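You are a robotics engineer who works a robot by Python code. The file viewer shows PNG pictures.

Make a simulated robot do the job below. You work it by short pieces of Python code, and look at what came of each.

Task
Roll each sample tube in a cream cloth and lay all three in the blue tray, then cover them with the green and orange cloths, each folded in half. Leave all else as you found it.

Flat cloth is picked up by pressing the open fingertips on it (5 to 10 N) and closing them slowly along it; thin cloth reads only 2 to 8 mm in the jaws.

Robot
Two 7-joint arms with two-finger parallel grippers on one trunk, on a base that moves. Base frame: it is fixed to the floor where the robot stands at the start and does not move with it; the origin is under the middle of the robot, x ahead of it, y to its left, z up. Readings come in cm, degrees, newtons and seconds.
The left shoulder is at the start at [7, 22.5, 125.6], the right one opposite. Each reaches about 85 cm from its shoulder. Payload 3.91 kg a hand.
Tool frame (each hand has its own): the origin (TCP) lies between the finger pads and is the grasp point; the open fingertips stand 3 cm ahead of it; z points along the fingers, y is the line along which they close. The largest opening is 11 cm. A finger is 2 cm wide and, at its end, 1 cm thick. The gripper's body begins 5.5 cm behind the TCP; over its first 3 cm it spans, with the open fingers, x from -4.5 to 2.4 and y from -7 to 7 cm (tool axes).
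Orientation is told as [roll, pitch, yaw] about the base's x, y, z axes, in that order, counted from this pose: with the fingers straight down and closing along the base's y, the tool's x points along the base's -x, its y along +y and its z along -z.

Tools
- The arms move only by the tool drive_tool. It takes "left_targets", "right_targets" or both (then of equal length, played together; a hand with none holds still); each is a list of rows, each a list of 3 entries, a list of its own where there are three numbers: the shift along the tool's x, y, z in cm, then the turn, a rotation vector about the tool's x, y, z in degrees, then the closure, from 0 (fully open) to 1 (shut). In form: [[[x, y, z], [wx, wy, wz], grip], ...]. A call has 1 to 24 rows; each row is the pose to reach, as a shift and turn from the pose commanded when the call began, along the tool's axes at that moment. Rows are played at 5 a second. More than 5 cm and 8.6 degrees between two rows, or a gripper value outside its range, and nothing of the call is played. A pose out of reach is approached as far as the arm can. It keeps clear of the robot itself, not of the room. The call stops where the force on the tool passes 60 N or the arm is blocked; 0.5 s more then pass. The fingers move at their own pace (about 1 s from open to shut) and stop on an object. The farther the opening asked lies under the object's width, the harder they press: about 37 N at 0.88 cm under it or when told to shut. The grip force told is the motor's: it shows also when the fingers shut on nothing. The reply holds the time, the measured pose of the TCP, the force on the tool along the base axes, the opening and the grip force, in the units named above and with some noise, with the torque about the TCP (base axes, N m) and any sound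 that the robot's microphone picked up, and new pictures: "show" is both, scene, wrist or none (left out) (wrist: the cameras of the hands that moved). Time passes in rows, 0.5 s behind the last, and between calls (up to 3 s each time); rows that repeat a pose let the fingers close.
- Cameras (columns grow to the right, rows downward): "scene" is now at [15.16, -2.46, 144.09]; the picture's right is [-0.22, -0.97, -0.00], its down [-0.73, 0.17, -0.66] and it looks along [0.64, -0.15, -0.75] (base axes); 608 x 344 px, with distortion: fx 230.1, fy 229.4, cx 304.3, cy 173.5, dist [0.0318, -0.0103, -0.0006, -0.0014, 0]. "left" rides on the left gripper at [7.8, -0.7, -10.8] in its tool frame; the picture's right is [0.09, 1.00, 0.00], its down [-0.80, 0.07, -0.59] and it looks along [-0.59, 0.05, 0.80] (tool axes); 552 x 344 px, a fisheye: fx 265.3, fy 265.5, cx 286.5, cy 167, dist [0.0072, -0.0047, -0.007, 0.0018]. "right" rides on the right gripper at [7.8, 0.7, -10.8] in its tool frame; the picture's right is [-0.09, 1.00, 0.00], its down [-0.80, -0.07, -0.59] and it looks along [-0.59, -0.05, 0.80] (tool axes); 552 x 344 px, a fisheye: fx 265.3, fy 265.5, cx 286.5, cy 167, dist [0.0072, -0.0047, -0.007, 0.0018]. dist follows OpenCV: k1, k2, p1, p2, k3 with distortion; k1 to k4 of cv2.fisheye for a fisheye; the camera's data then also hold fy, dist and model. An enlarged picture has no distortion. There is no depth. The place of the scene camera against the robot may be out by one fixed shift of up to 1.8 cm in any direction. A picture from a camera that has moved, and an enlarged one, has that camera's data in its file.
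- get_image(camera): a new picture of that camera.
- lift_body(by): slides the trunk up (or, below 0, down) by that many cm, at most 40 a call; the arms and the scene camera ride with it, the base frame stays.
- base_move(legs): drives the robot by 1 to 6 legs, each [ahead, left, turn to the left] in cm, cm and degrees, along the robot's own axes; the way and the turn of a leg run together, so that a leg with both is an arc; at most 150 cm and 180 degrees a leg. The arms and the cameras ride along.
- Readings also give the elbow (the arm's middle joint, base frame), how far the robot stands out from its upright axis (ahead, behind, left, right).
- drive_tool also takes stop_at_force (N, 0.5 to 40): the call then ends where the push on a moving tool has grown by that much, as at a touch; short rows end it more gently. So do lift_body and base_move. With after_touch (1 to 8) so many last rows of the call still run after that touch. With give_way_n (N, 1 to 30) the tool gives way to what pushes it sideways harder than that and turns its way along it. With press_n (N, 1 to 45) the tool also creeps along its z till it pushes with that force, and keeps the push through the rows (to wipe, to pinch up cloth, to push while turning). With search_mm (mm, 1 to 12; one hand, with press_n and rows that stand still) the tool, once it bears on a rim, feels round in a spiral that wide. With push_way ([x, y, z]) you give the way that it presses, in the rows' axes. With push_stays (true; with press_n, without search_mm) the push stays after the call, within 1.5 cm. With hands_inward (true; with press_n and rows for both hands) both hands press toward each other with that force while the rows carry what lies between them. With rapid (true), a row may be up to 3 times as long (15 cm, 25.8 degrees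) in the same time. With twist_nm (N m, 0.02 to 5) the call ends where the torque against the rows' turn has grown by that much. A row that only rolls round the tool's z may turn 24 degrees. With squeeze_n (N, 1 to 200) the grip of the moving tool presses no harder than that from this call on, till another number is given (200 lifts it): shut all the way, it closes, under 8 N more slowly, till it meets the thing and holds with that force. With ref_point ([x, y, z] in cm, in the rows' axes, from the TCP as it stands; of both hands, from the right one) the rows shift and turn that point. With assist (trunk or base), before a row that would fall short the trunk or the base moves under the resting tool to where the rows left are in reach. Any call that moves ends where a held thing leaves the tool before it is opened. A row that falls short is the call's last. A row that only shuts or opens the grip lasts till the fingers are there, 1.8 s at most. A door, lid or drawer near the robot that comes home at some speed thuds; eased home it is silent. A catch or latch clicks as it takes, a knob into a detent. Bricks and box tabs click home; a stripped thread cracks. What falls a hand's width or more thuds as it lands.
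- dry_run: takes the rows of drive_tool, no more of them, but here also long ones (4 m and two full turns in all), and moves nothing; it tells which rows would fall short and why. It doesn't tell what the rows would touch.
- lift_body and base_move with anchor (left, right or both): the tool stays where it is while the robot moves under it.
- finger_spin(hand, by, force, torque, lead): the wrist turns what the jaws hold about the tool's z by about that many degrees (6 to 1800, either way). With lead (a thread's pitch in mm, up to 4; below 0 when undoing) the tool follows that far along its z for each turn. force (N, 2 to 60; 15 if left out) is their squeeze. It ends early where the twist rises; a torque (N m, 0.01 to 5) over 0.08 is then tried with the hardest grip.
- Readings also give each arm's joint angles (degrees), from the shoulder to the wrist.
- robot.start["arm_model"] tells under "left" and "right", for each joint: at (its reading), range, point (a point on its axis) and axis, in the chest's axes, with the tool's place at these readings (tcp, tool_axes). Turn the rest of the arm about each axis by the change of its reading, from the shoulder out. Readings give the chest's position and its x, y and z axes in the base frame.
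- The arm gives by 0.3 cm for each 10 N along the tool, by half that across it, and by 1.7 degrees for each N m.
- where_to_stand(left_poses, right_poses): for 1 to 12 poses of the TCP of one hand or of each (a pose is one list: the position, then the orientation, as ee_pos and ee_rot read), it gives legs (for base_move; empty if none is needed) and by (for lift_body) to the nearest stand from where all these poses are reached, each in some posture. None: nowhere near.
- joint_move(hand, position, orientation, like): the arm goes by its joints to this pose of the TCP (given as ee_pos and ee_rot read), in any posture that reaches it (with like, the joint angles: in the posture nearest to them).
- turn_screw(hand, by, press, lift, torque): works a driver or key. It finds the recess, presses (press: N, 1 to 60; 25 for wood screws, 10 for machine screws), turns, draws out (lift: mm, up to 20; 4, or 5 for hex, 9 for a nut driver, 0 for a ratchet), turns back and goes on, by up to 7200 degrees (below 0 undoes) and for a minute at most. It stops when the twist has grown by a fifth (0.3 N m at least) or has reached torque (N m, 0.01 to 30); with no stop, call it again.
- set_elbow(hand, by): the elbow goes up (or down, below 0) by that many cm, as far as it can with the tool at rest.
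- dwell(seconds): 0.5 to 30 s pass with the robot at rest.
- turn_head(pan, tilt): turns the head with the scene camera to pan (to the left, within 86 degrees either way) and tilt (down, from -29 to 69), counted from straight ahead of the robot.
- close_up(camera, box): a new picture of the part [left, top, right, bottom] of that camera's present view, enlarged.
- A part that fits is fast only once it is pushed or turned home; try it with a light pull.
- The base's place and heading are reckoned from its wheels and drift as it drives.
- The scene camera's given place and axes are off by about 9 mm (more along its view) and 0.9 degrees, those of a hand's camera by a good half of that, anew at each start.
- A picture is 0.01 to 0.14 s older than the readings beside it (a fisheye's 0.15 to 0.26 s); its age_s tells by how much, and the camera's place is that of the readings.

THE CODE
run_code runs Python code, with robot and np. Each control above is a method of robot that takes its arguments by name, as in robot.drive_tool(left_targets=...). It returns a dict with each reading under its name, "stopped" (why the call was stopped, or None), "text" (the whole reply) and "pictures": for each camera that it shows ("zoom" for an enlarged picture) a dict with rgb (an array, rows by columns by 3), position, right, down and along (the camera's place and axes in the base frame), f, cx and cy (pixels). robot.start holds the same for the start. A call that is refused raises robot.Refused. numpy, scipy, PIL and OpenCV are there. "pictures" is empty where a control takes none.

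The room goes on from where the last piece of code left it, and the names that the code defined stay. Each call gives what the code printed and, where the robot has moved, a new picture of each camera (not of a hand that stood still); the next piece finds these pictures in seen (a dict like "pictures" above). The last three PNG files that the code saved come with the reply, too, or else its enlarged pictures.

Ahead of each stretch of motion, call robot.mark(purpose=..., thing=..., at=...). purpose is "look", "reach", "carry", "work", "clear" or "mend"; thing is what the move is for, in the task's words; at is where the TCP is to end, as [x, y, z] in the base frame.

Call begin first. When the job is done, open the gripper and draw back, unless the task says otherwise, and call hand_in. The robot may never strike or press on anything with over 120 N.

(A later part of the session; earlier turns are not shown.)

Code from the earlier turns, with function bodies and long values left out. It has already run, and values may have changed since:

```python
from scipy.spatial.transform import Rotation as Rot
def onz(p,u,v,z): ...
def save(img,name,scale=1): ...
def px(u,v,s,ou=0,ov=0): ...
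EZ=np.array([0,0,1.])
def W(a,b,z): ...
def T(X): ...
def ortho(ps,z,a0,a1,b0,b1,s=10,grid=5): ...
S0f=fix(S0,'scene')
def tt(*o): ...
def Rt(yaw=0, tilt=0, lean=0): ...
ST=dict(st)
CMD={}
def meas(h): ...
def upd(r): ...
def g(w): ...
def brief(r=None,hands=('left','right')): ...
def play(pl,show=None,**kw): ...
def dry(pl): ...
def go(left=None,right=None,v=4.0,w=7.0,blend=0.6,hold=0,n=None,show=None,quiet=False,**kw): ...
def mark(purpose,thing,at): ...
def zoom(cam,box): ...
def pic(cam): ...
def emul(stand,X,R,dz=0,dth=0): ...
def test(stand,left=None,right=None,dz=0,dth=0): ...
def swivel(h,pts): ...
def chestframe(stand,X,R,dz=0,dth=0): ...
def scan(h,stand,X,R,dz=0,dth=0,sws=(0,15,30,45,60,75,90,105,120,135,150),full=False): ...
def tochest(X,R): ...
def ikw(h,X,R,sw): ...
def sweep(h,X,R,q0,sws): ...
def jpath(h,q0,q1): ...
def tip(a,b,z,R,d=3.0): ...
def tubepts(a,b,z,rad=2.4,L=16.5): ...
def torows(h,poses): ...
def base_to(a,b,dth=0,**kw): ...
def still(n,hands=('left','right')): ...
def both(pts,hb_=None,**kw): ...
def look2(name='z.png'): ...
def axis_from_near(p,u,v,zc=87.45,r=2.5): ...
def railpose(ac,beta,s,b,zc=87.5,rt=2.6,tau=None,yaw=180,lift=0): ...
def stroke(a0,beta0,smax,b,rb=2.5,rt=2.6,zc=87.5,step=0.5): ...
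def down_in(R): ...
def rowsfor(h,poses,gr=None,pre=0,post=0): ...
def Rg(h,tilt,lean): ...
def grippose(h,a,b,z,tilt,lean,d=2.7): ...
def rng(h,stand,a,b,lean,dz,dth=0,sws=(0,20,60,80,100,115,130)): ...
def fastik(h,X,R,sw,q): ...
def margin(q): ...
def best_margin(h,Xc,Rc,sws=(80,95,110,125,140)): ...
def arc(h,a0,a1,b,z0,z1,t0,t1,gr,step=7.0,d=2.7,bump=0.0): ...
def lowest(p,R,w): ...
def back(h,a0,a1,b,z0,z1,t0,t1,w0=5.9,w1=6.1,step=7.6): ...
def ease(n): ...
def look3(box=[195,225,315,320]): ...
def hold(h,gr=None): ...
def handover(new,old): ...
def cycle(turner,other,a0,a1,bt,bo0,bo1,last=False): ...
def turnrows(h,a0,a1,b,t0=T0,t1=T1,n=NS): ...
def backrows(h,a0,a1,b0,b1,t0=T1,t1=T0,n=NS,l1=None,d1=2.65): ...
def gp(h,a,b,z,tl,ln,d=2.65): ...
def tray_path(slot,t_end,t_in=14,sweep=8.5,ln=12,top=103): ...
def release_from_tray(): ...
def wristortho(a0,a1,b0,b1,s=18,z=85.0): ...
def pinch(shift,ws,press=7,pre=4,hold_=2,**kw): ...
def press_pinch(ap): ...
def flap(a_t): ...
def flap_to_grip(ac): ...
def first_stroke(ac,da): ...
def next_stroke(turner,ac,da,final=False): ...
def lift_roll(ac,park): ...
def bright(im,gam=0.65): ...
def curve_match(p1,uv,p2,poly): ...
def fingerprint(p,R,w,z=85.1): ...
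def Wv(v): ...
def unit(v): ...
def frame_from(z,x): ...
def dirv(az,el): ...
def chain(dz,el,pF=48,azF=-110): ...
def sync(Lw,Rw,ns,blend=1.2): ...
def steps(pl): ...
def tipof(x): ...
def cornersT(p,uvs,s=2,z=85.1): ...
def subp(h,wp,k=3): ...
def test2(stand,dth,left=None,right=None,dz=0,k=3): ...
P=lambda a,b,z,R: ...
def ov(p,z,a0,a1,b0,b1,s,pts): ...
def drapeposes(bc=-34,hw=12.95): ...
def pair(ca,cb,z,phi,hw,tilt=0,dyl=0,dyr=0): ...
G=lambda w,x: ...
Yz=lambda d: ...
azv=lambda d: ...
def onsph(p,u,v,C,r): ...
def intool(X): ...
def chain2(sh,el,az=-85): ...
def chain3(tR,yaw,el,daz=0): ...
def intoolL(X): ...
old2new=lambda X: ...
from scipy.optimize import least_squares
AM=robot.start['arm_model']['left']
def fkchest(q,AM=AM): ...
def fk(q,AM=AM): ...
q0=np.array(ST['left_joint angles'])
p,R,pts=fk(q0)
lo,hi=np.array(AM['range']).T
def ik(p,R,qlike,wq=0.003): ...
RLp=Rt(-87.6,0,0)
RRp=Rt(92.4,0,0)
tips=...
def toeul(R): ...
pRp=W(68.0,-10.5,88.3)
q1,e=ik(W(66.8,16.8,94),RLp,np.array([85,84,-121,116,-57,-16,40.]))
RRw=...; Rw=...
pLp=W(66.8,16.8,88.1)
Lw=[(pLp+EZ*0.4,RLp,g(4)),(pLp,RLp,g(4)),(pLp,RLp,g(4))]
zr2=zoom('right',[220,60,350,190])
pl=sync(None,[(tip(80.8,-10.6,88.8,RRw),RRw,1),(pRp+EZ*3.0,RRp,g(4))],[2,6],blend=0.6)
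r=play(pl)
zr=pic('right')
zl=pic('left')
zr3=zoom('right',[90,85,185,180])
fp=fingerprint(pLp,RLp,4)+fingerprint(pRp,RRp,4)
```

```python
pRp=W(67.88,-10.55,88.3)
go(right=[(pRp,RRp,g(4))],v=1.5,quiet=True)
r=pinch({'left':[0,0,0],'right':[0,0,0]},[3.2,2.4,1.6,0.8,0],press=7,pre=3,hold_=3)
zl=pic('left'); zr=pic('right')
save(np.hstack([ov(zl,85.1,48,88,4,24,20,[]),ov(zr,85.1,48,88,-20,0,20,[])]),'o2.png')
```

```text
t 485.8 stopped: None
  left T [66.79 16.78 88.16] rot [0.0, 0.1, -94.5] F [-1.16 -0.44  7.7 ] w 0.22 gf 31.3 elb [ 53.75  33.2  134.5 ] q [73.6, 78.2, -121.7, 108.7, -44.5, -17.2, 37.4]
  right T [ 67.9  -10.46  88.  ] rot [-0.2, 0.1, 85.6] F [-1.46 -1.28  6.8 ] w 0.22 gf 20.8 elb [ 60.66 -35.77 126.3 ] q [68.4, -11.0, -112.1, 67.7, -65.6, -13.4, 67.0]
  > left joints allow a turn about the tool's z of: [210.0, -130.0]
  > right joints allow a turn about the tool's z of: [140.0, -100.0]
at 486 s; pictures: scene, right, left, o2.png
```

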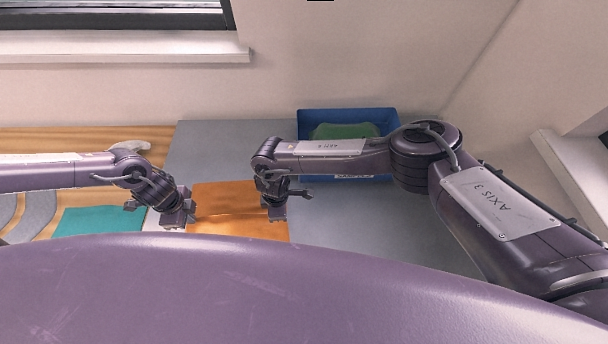

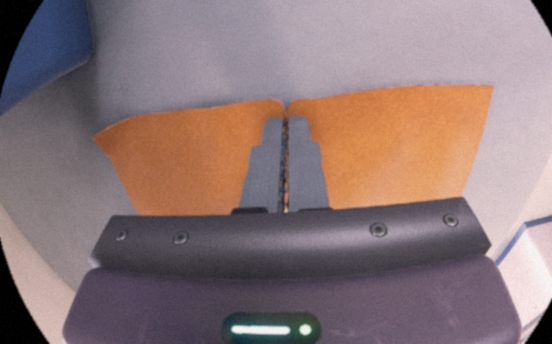

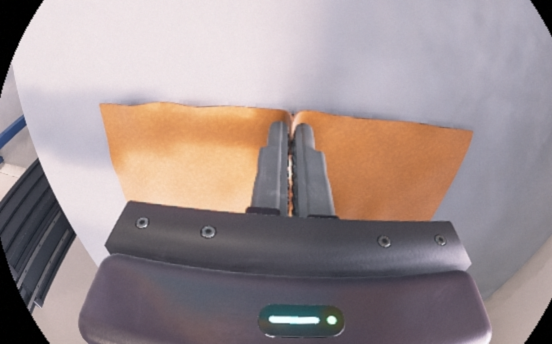

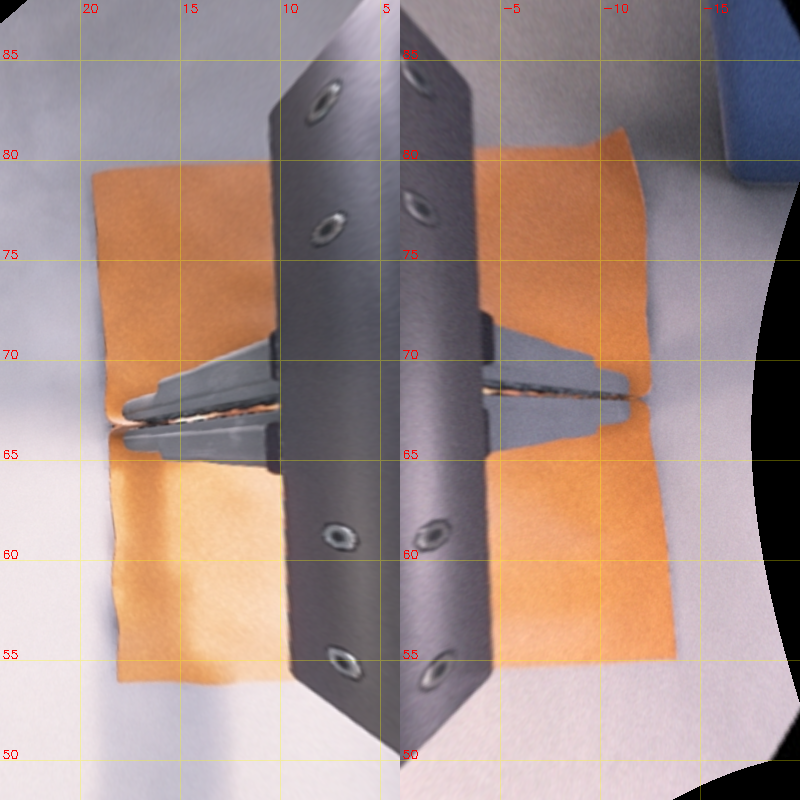

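```python
hw=13.72; bc=-35.0
wp=[pair(67.5,3.0,91,-87.7,13.68,0),pair(70,-3,101,-88,hw,5),pair(77,-18,109,-90,hw,15),pair(88,-31,109.3,-90,hw,24),pair(96.5,bc,106.5,-90,hw,30)]
pl=sync([w[0] for w in wp],[w[1] for w in wp],[3,5,7,6,4]); steps(pl); d=dry(pl)
if 'every row' in d['text']:
    mark('carry','orange cloth',tip(82.2,bc-hw,93,Rt(90,30,0))); r=play(pl); brief(r)
zs=zoom('scene',[270,60,430,190]); zl=pic('left'); zr=pic('right')
save(bright(zs['rgb'],0.8),'z3.png',2); save(bright(zl['rgb'],0.8),'z1.png',2); save(bright(zr['rgb']),'z2.png',2)
```

```text
left max step 2.76 cm 1.5 deg 27
right max step 2.75 cm 1.5 deg 27
dry(27 rows): every row is in reach
t 493.8 stopped: None
  left T [ 95.   -21.34 108.7 ] rot [30.0, 0.0, -96.8] F [0. 0. 1.] w 0.22 gf 31.1 elb [ 71.03   3.94 141.3 ] q [98.6, 10.1, -114.4, 72.6, -62.0, -14.4, 73.9]
  right T [ 95.02 -48.87 108.57] rot [-29.9, -0.2, 83.1] F [ 0.31 -0.87 -0.1 ] w 0.18 gf 21.0 elb [ 55.46 -58.04 140.2 ] q [97.3, 34.2, -115.0, 71.6, -45.4, -2.4, 29.8]
  > left joints allow a turn about the tool's z of: [260.0, -290.0]
  > right joints allow a turn about the tool's z of: [330.0, -220.0]
at 494 s; pictures: scene, right, left, z3.png, z1.png, z2.png
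```

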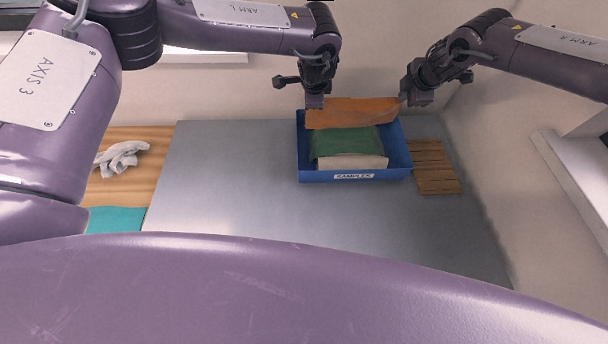

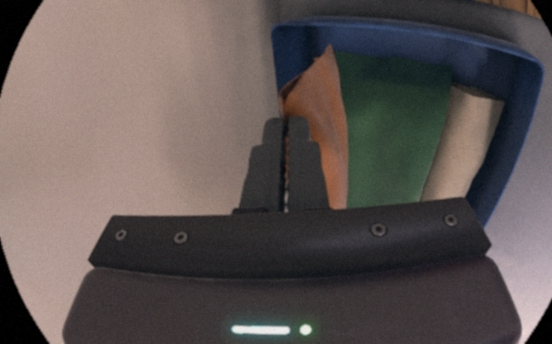

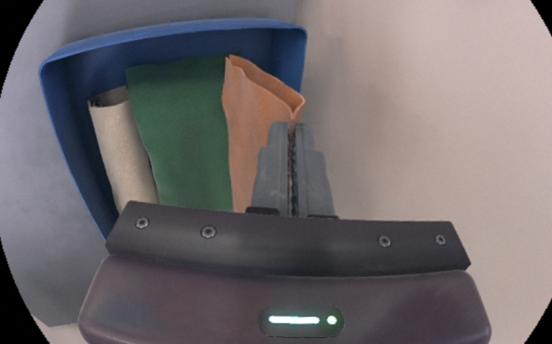

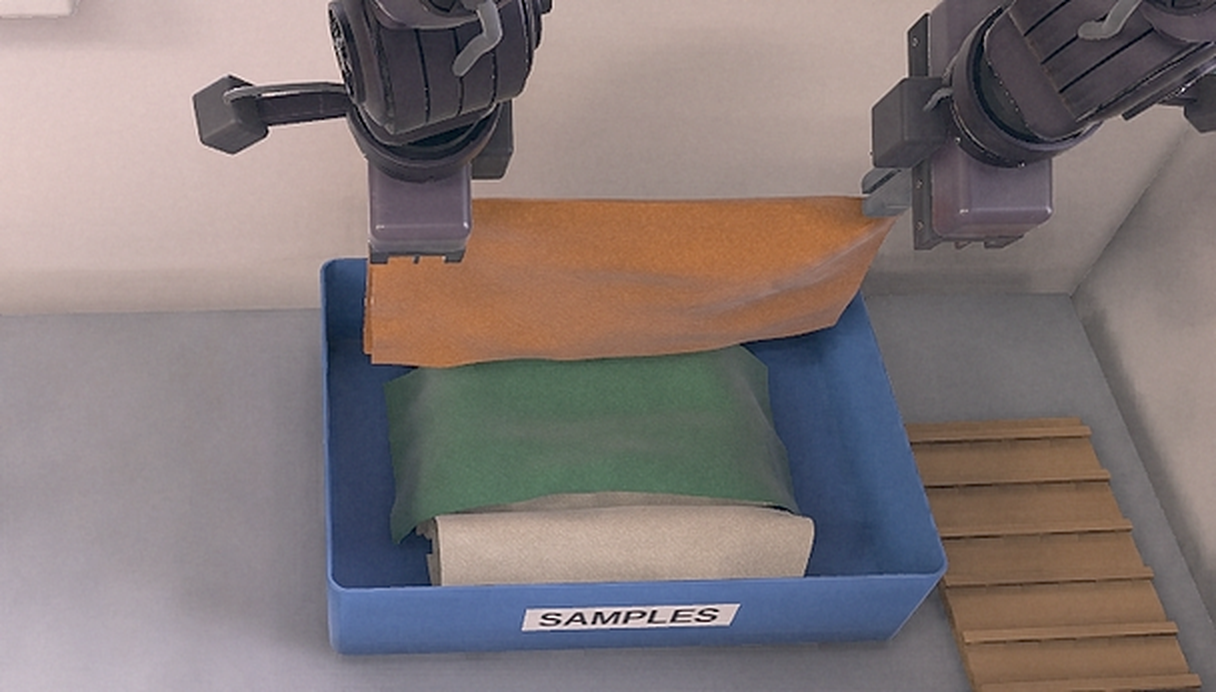

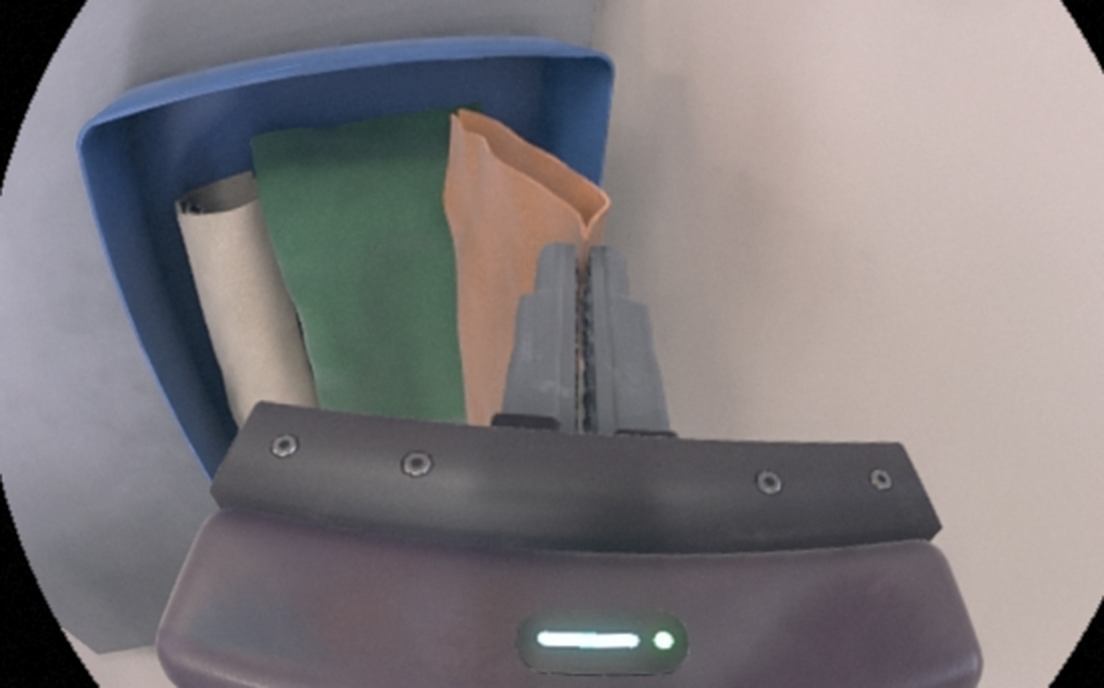

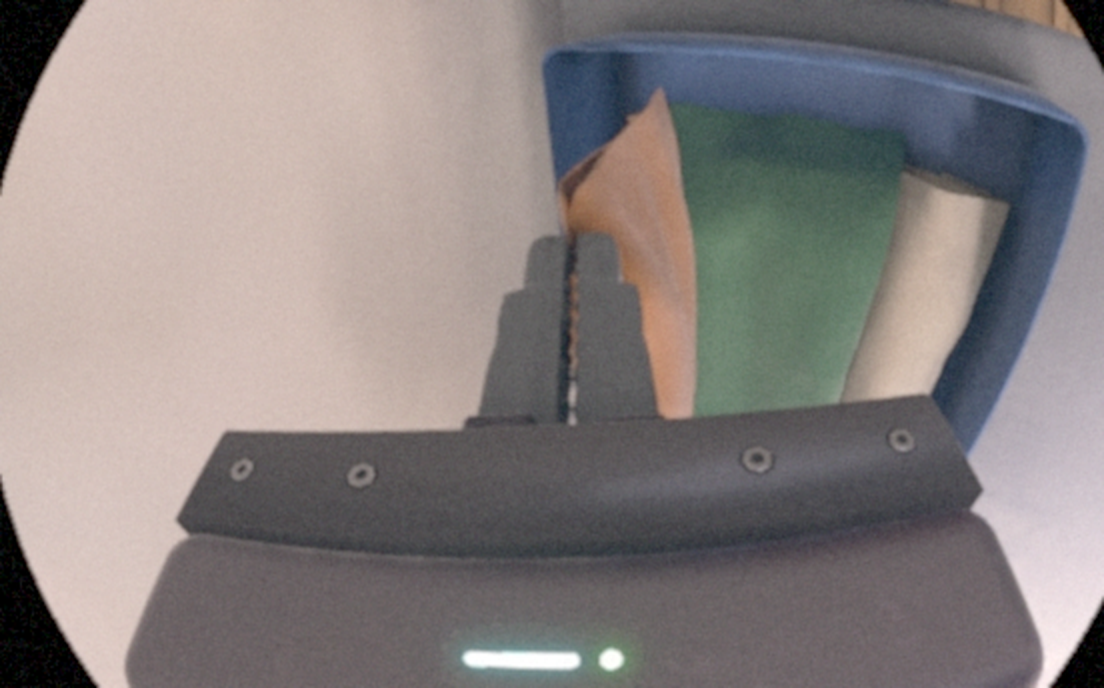

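```python
print('L near',tt((zs,*px(371,363,2)),(zl,*px(452,115,2))),'L far',tt((zs,*px(364,352,2)),(zl,*px(460,109,2))))
print('R near',tt((zs,*px(836,325,2)),(zr,*px(661,88,2))))
print('mid',curve_match(zs,px(600,358,2),zl,[px(u,v,2) for u,v in [(445,200),(456,260),(460,340),(467,424)]]))
for nm,p_,u,v in (('rim outer L',zl,90,200),('rim inner L',zl,96,200),('rim outer R',zr,1075,210),('rim inner R',zr,1066,210),('rim scene',zs,600,579)):
    print(nm,T(onz(p_,*px(u,v,2),93.2)))
print('near roll near side',T(onz(zl,*px(180,225,2),89.3)),T(onz(zl,*px(228,400,2),89.3)),T(onz(zr,*px(1005,215,2),89.3)),T(onz(zr,*px(945,365,2),89.3)))
print('green fold',T(onz(zl,*px(285,280,2),90.3)),T(onz(zl,*px(316,400,2),90.3)),T(onz(zr,*px(885,260,2),90.3)),T(onz(zr,*px(843,400,2),90.3)))
print('tray ends',T(onz(zl,*px(350,55,2),93.2)),T(onz(zr,*px(850,58,2),93.2)))
```

```text
L near (array([ 97.05, -19.67,  91.94]), [0.07, 0.07]) L far (array([ 97.16, -19.18,  92.91]), [0.05, 0.05])
R near (array([ 99.45, -51.35,  92.08]), [0.11, 0.11])
mid (array([ 97.45, -35.09,  91.42]), 0.01)
rim outer L [ 78.94 -19.93  93.2 ]
rim inner L [ 79.25 -20.02  93.2 ]
rim outer R [ 78.86 -49.54  93.2 ]
rim inner R [ 79.33 -49.41  93.2 ]
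rim scene [ 79.16 -32.43  93.2 ]
near roll near side [ 82.17 -23.76  89.3 ] [ 81.5  -36.04  89.3 ] [ 81.15 -47.06  89.3 ] [ 81.81 -37.02  89.3 ]
green fold [ 87.45 -28.03  90.3 ] [ 87.4  -37.13  90.3 ] [ 87.34 -43.28  90.3 ] [ 87.6 -33.1  90.3]
tray ends [ 91.92 -16.08  93.2 ] [ 90.38 -53.74  93.2 ]
at 494 s; pictures: none, as the robot has not moved
```

```python
wp=[pair(93,bc,103.5,-90,hw,30),pair(88.5,bc,99.3,-90,hw,30),pair(84.5,bc,95.0,-90,hw,29),pair(81.8,bc,92.7,-90,hw,28)]
pl=sync([w[0] for w in wp],[w[1] for w in wp],[3,4,4,3],blend=0.8); steps(pl); d=dry(pl)
if 'every row' in d['text']:
    r=play(pl); brief(r)
zs=zoom('scene',[280,95,430,205]); zl=pic('left'); zr=pic('right')
save(bright(zs['rgb'],0.8),'z3.png',2); save(bright(zl['rgb'],0.8),'z1.png',2); save(bright(zr['rgb']),'z2.png',2)
```

```text
left max step 1.52 cm 0.3 deg 16
right max step 1.52 cm 0.3 deg 16
dry(16 rows): every row is in reach
t 497.7 stopped: None
  left T [ 80.3  -21.32  95.02] rot [27.8, 0.4, -96.7] F [1.02 0.73 3.7 ] w 0.22 gf 30.9 elb [ 71.02   3.23 134.1 ] q [84.9, 8.6, -119.6, 88.6, -60.2, -32.4, 91.0]
  right T [ 80.36 -48.89  94.92] rot [-28.1, -0.4, 83.0] F [0.06 1.22 0.  ] w 0.18 gf 20.8 elb [ 49.16 -63.43 135.4 ] q [86.6, 49.8, -123.3, 95.2, -29.5, -19.9, 28.5]
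  > left joints allow a turn about the tool's z of: [280.0, -270.0]
  > right joints allow a turn about the tool's z of: [160.0, -210.0]
at 498 s; pictures: scene, right, left, z3.png, z1.png, z2.png
```

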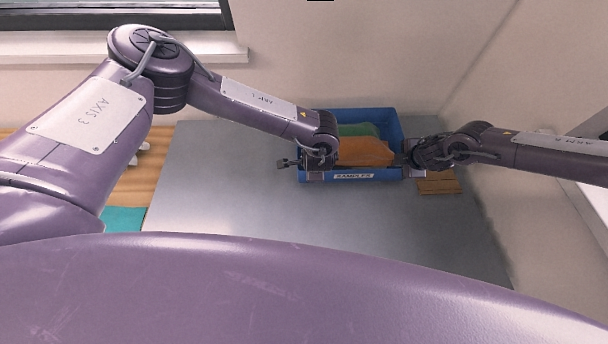

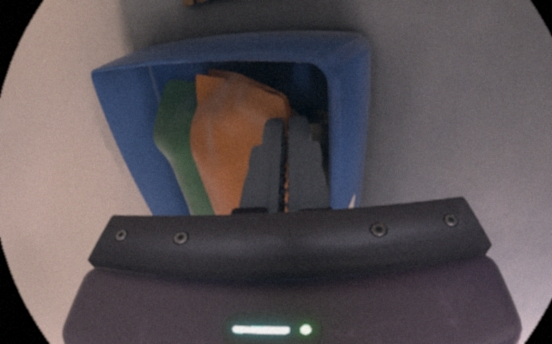

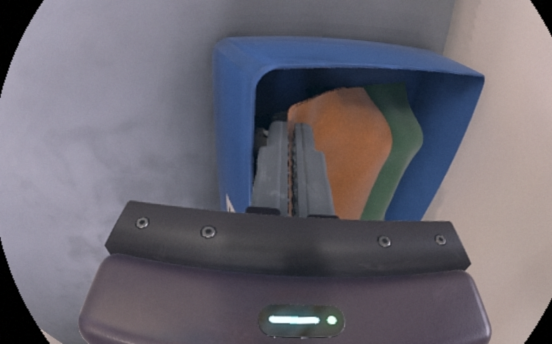

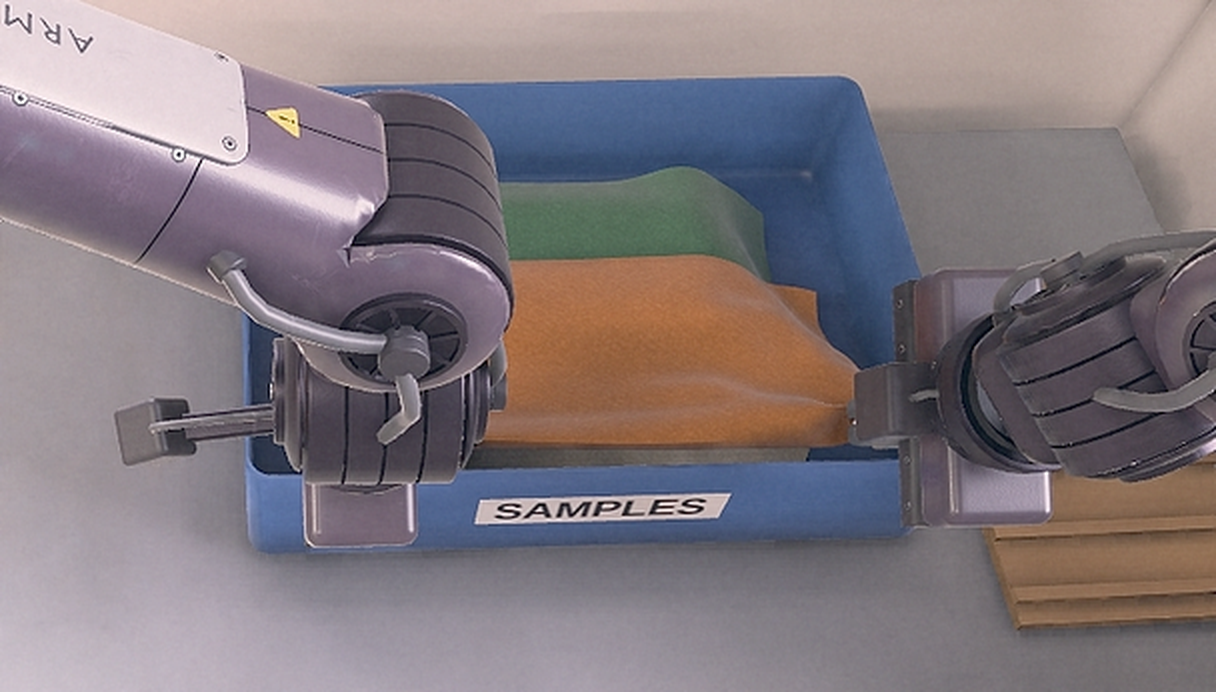

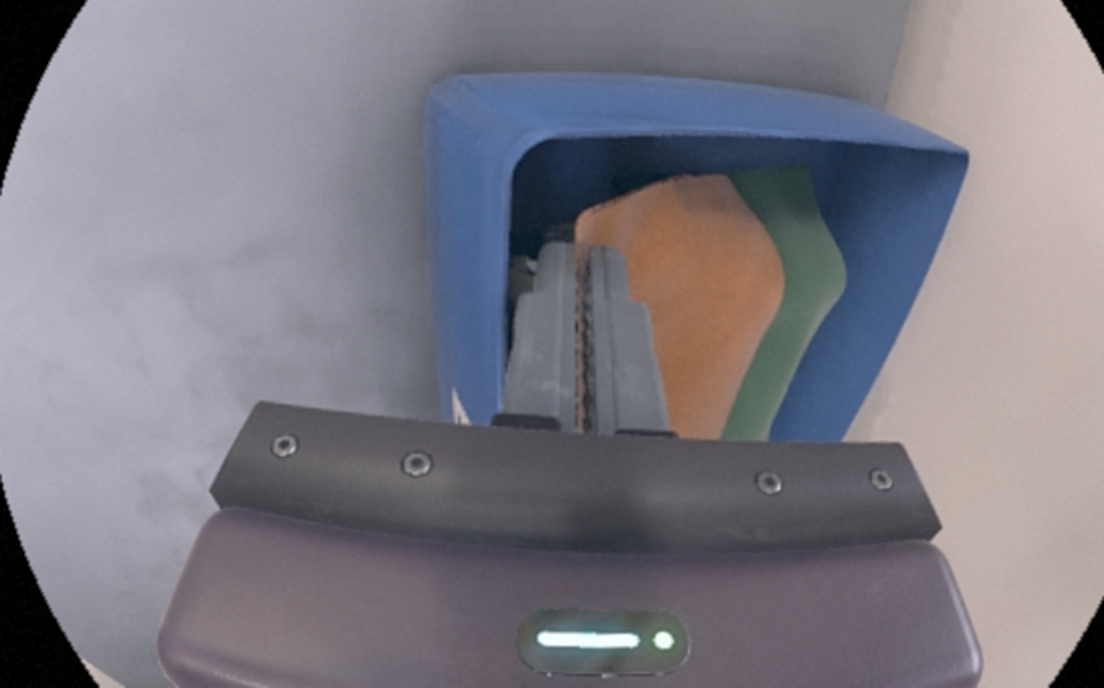

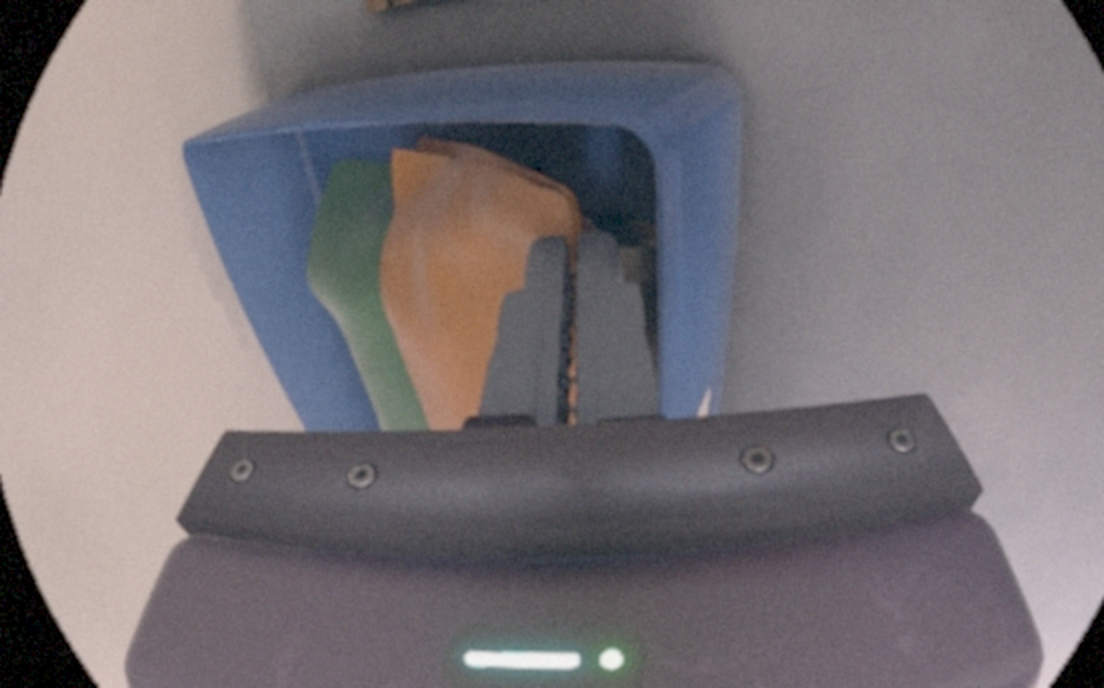

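```python
for z in (91,92,93): print(z,T(onz(zs,*px(650,449,2),z)))
print('free edge',T(onz(zs,*px(600,259,2),91.2)))
pL,RLc=CMD['left']; pRr,RRc=CMD['right']
away=Wv([np.cos(np.radians(28)),0,np.sin(np.radians(28))])
mark('clear','orange cloth',tip(74,-47,104,Rt(90,20,0)))
r=play({'left':[(pL+away*0.3,RLc,g(0.9)),(pL+away*0.6,RLc,g(1.4)),(pL+away*0.6,RLc,g(1.4))],'right':[(pRr+away*0.3,RRc,g(0.9)),(pRr+away*0.6,RRc,g(1.4)),(pRr+away*0.6,RRc,g(1.4))]}); brief(r)
RLe=Rt(-90,20,-8); RRe=Rt(90,20,8)
Lw=[(pL+away*0.7-RLc[:,2]*3.5,RLc,g(1.4)),(tip(80,-17,104,RLe),RLe,g(3))]
Rw=[(pRr+away*0.7-RRc[:,2]*3.5,RRc,g(1.4)),(tip(81,-47,104,RRe),RRe,g(3))]
pl=sync(Lw,Rw,[3,5],blend=0.8); steps(pl); d=dry(pl)
if 'every row' in d['text']: r=play(pl); brief(r)
zs=zoom('scene',[280,95,430,205]); zl=zoom('left',[210,10,470,215]); zr=zoom('right',[120,10,380,215])
save(bright(zs['rgb'],0.8),'z3.png',2); save(bright(zl['rgb'],0.8),'z1.png',1.8); save(bright(zr['rgb']),'z2.png',1.8)
```

```text
91 [ 81.2  -37.47  91.  ]
92 [ 80.6  -37.15  92.  ]
93 [ 80.01 -36.83  93.  ]
free edge [ 93.61 -36.55  91.2 ]
t 498.6 stopped: None
  left T [ 80.82 -21.29  95.26] rot [27.7, 0.4, -96.7] F [-3.13  0.03  1.  ] w 1.44 gf 0.1 elb [ 71.03   3.13 134.6 ] q [86.0, 8.4, -120.4, 88.3, -59.7, -31.0, 91.0]
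  right T [ 80.91 -48.81  95.17] rot [-28.0, -0.5, 83.0] F [-1.62  0.11  0.6 ] w 1.41 gf 0.0 elb [ 49.44 -63.29 135.5 ] q [86.9, 49.2, -122.8, 94.4, -30.3, -19.3, 28.8]
  > left joints allow a turn about the tool's z of: [280.0, -270.0]
  > right joints allow a turn about the tool's z of: [160.0, -210.0]
left max step 1.81 cm 2.2 deg 10
right max step 1.59 cm 2.2 deg 10
dry(10 rows): every row is in reach
t 501.3 stopped: None
  left T [ 78.89 -16.65 106.48] rot [19.9, -7.6, -96.8] F [ 0.14 -1.19 -0.5 ] w 3.03 gf 0.0 elb [ 70.15  13.9  140.8 ] q [98.0, 29.4, -110.9, 110.8, -64.3, -19.7, 90.9]
  right T [ 79.96 -47.51 106.38] rot [-19.9, -8.1, 83.4] F [0.41 0.75 1.4 ] w 3.0 gf 0.0 elb [ 47.09 -64.68 140.3 ] q [100.7, 54.5, -116.6, 101.1, -50.3, -2.6, 36.3]
  > left joints allow a turn about the tool's z of: [280.0, -90.0]
  > right joints allow a turn about the tool's z of: [140.0, -220.0]
at 501 s; pictures: scene, right, left, z3.png, z1.png, z2.png
```

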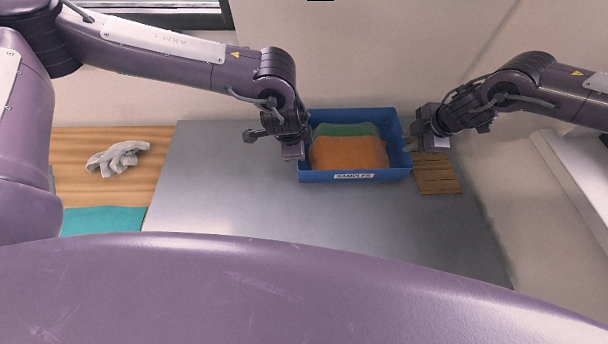

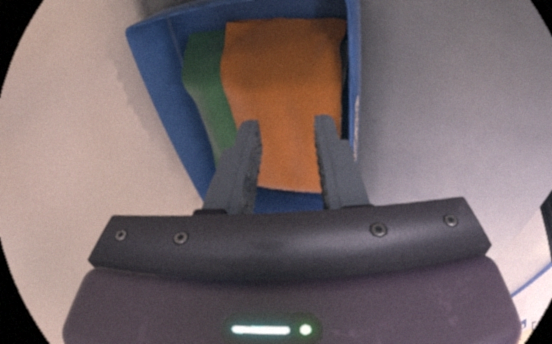

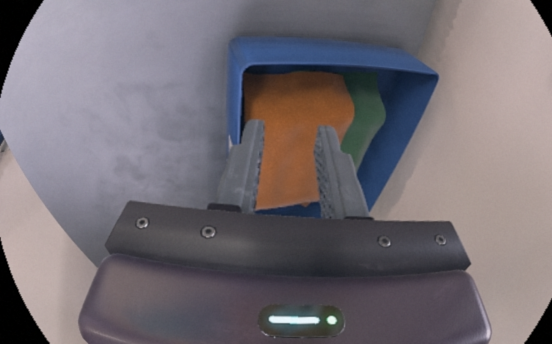

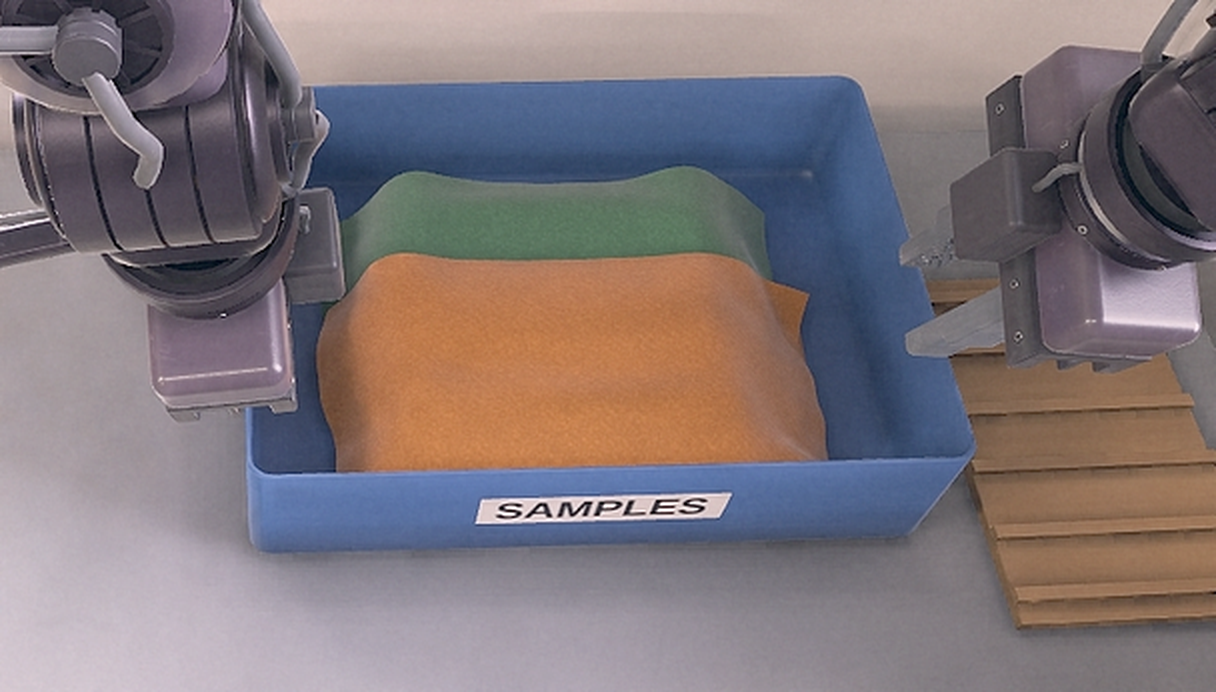

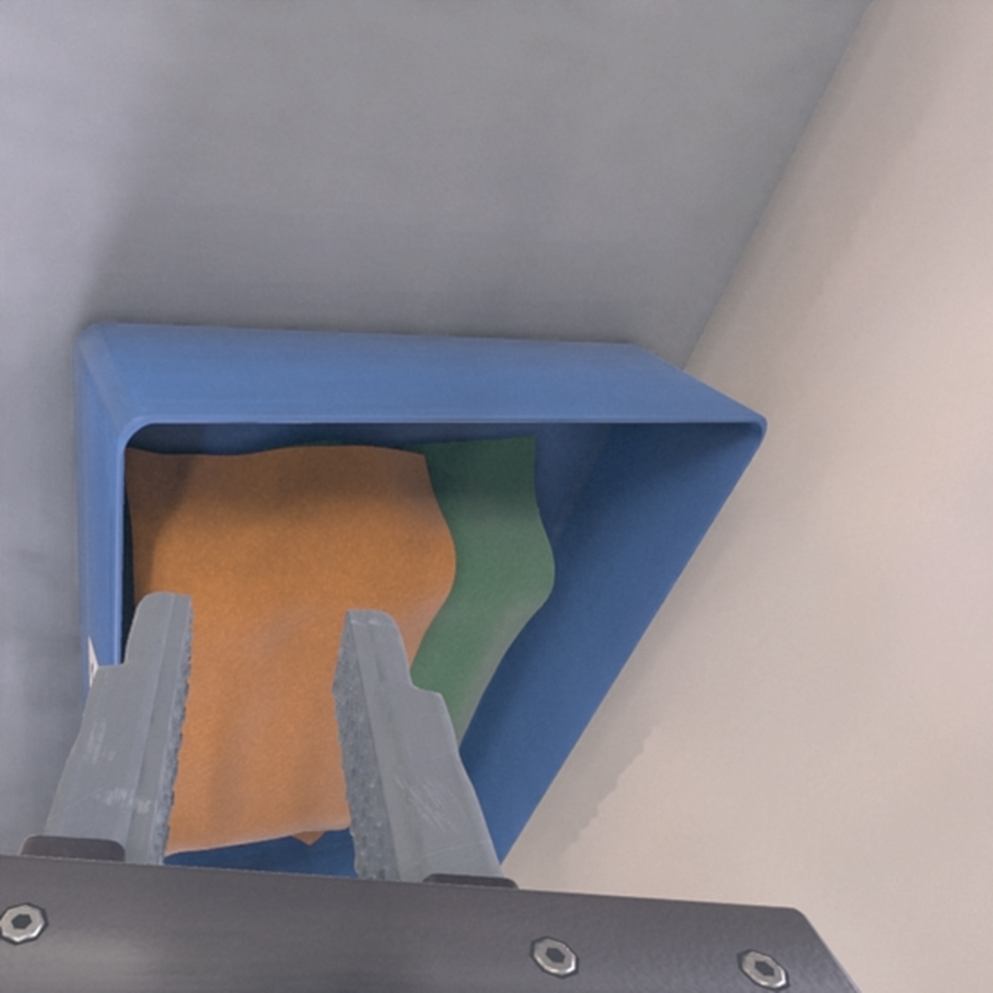

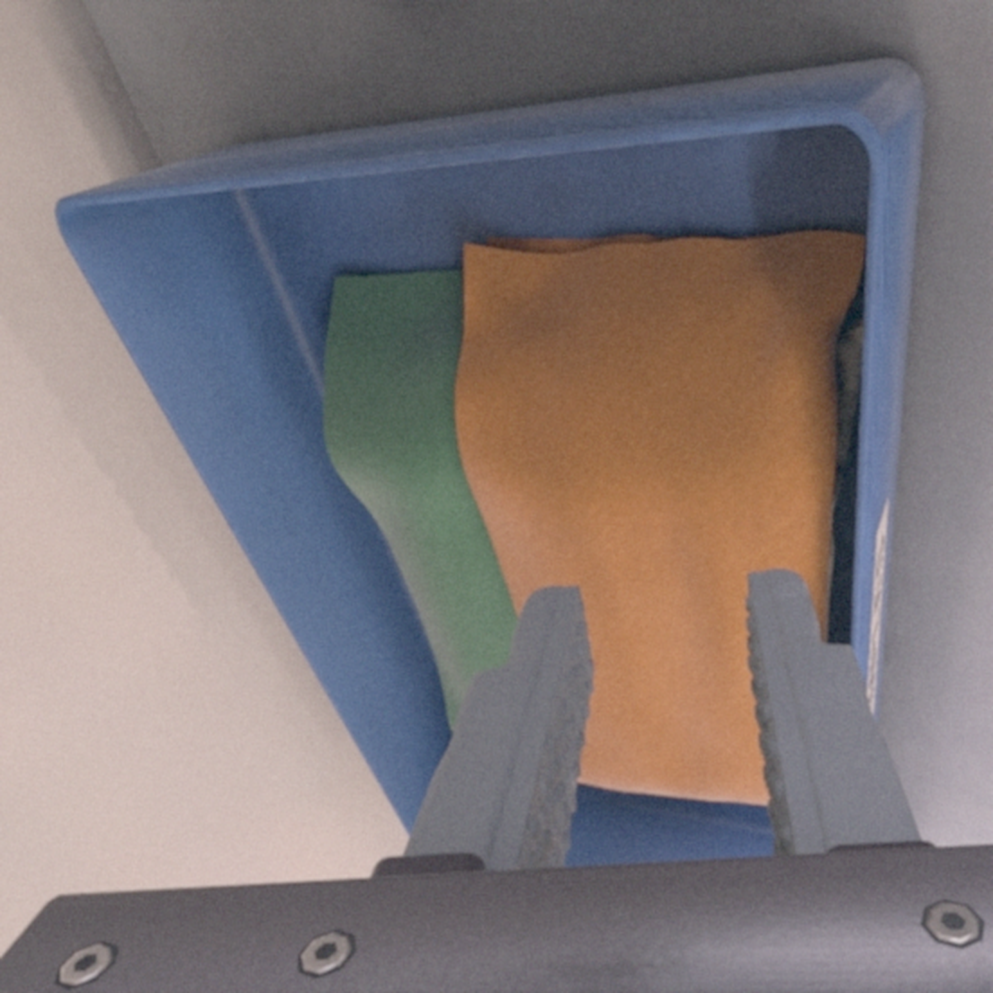

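```python
RLe=Rt(-90,12,-15); RRe=Rt(90,12,15)
Lw=[(tip(67,8,107,RLe),RLe,0.0)]; Rw=[(tip(67,-27,107,RRe),RRe,0.0)]
pl=sync(Lw,Rw,[8]); steps(pl); d=dry(pl)
if 'every row' in d['text']:
    mark('clear','blue tray',Rw[0][0]); r=play(pl); brief(r)
s=pic('scene'); zs=zoom('scene',[280,95,470,205]); save(bright(zs['rgb'],0.8),'z3.png',2)
save(np.vstack([ortho([S0f],83.5,45,110,-78,85,s=6,grid=10),ortho([s],83.5,45,110,-78,85,s=6,grid=10)]),'o1.png')
```

```text
left max step 3.47 cm 1.3 deg 10
right max step 2.94 cm 1.3 deg 10
dry(10 rows): every row is in reach
t 504.4 stopped: None
  left T [ 66.37   8.79 109.62] rot [11.9, -15.2, -96.8] F [-1.77 -1.22  0.2 ] w 10.99 gf 0.1 elb [ 40.53  35.95 134.7 ] q [107.8, 106.5, -113.0, 142.9, -71.1, -6.3, 47.2]
  right T [ 66.45 -27.92 109.49] rot [-11.9, -15.2, 82.9] F [-0.74  1.12  0.  ] w 10.99 gf 0.1 elb [ 52.11 -61.16 141.2 ] q [100.6, 42.9, -108.1, 128.8, -58.9, -8.2, 74.4]
  > left joints allow a turn about the tool's z of: [220.0, -120.0]
  > right joints allow a turn about the tool's z of: [100.0, -260.0]
at 504 s; pictures: scene, right, left, z3.png, o1.png
```

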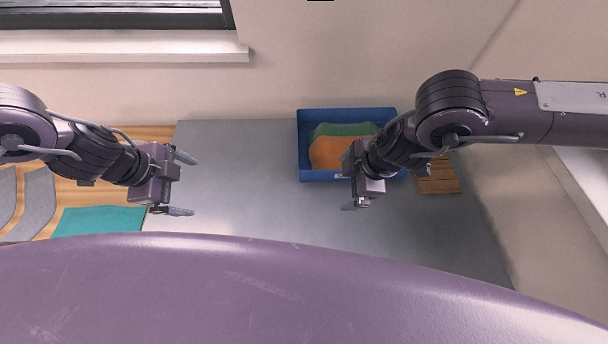

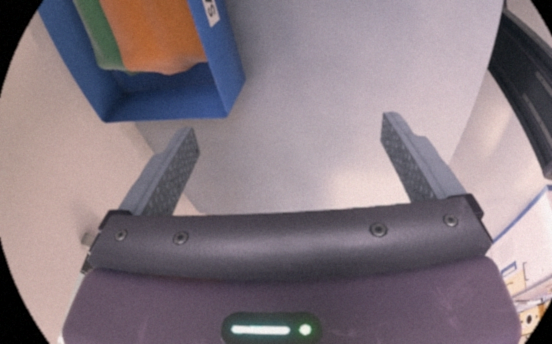

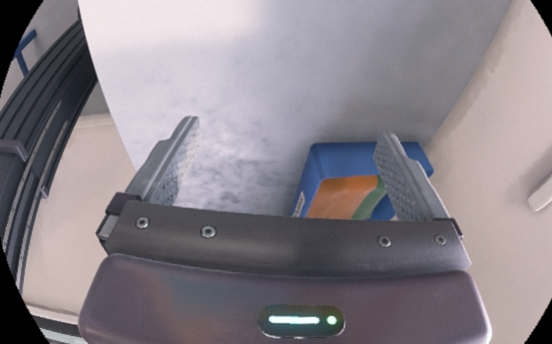

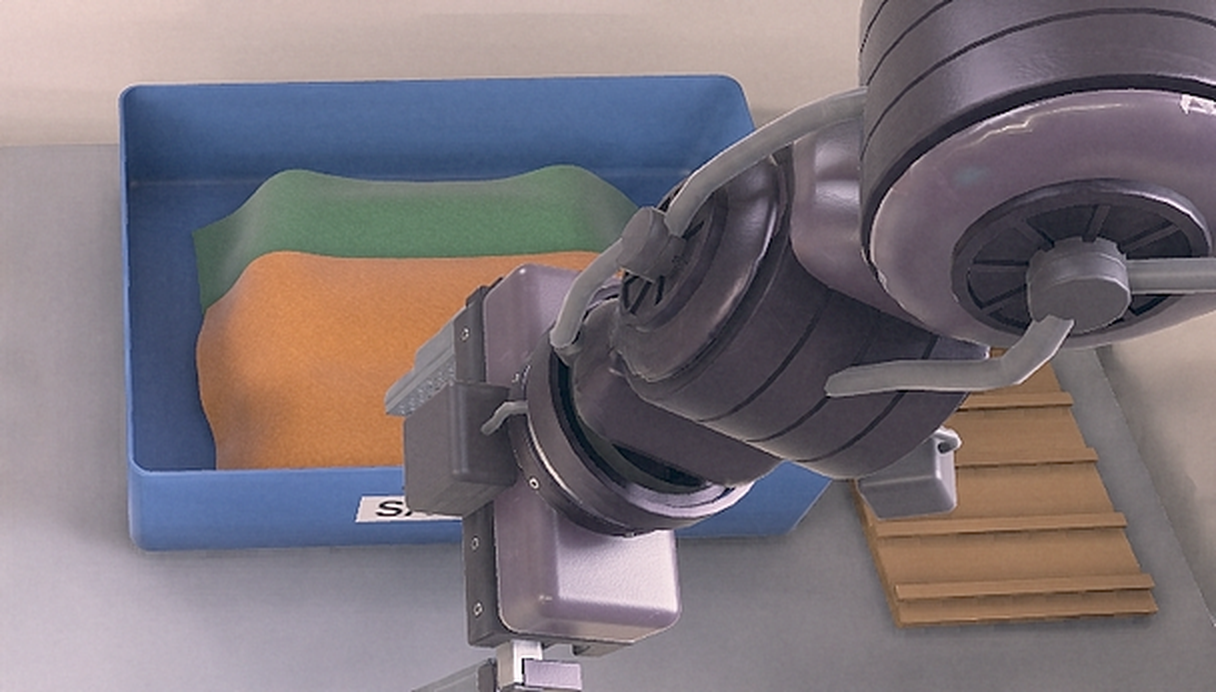

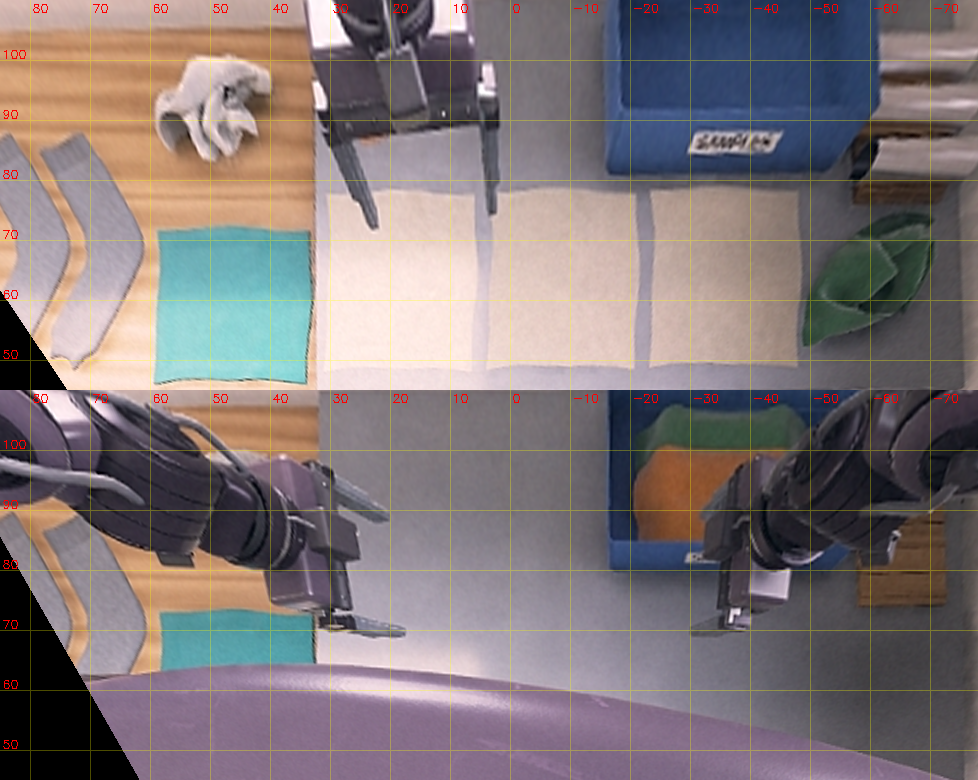

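Request:
hand_in()

```text
Handed in.
```

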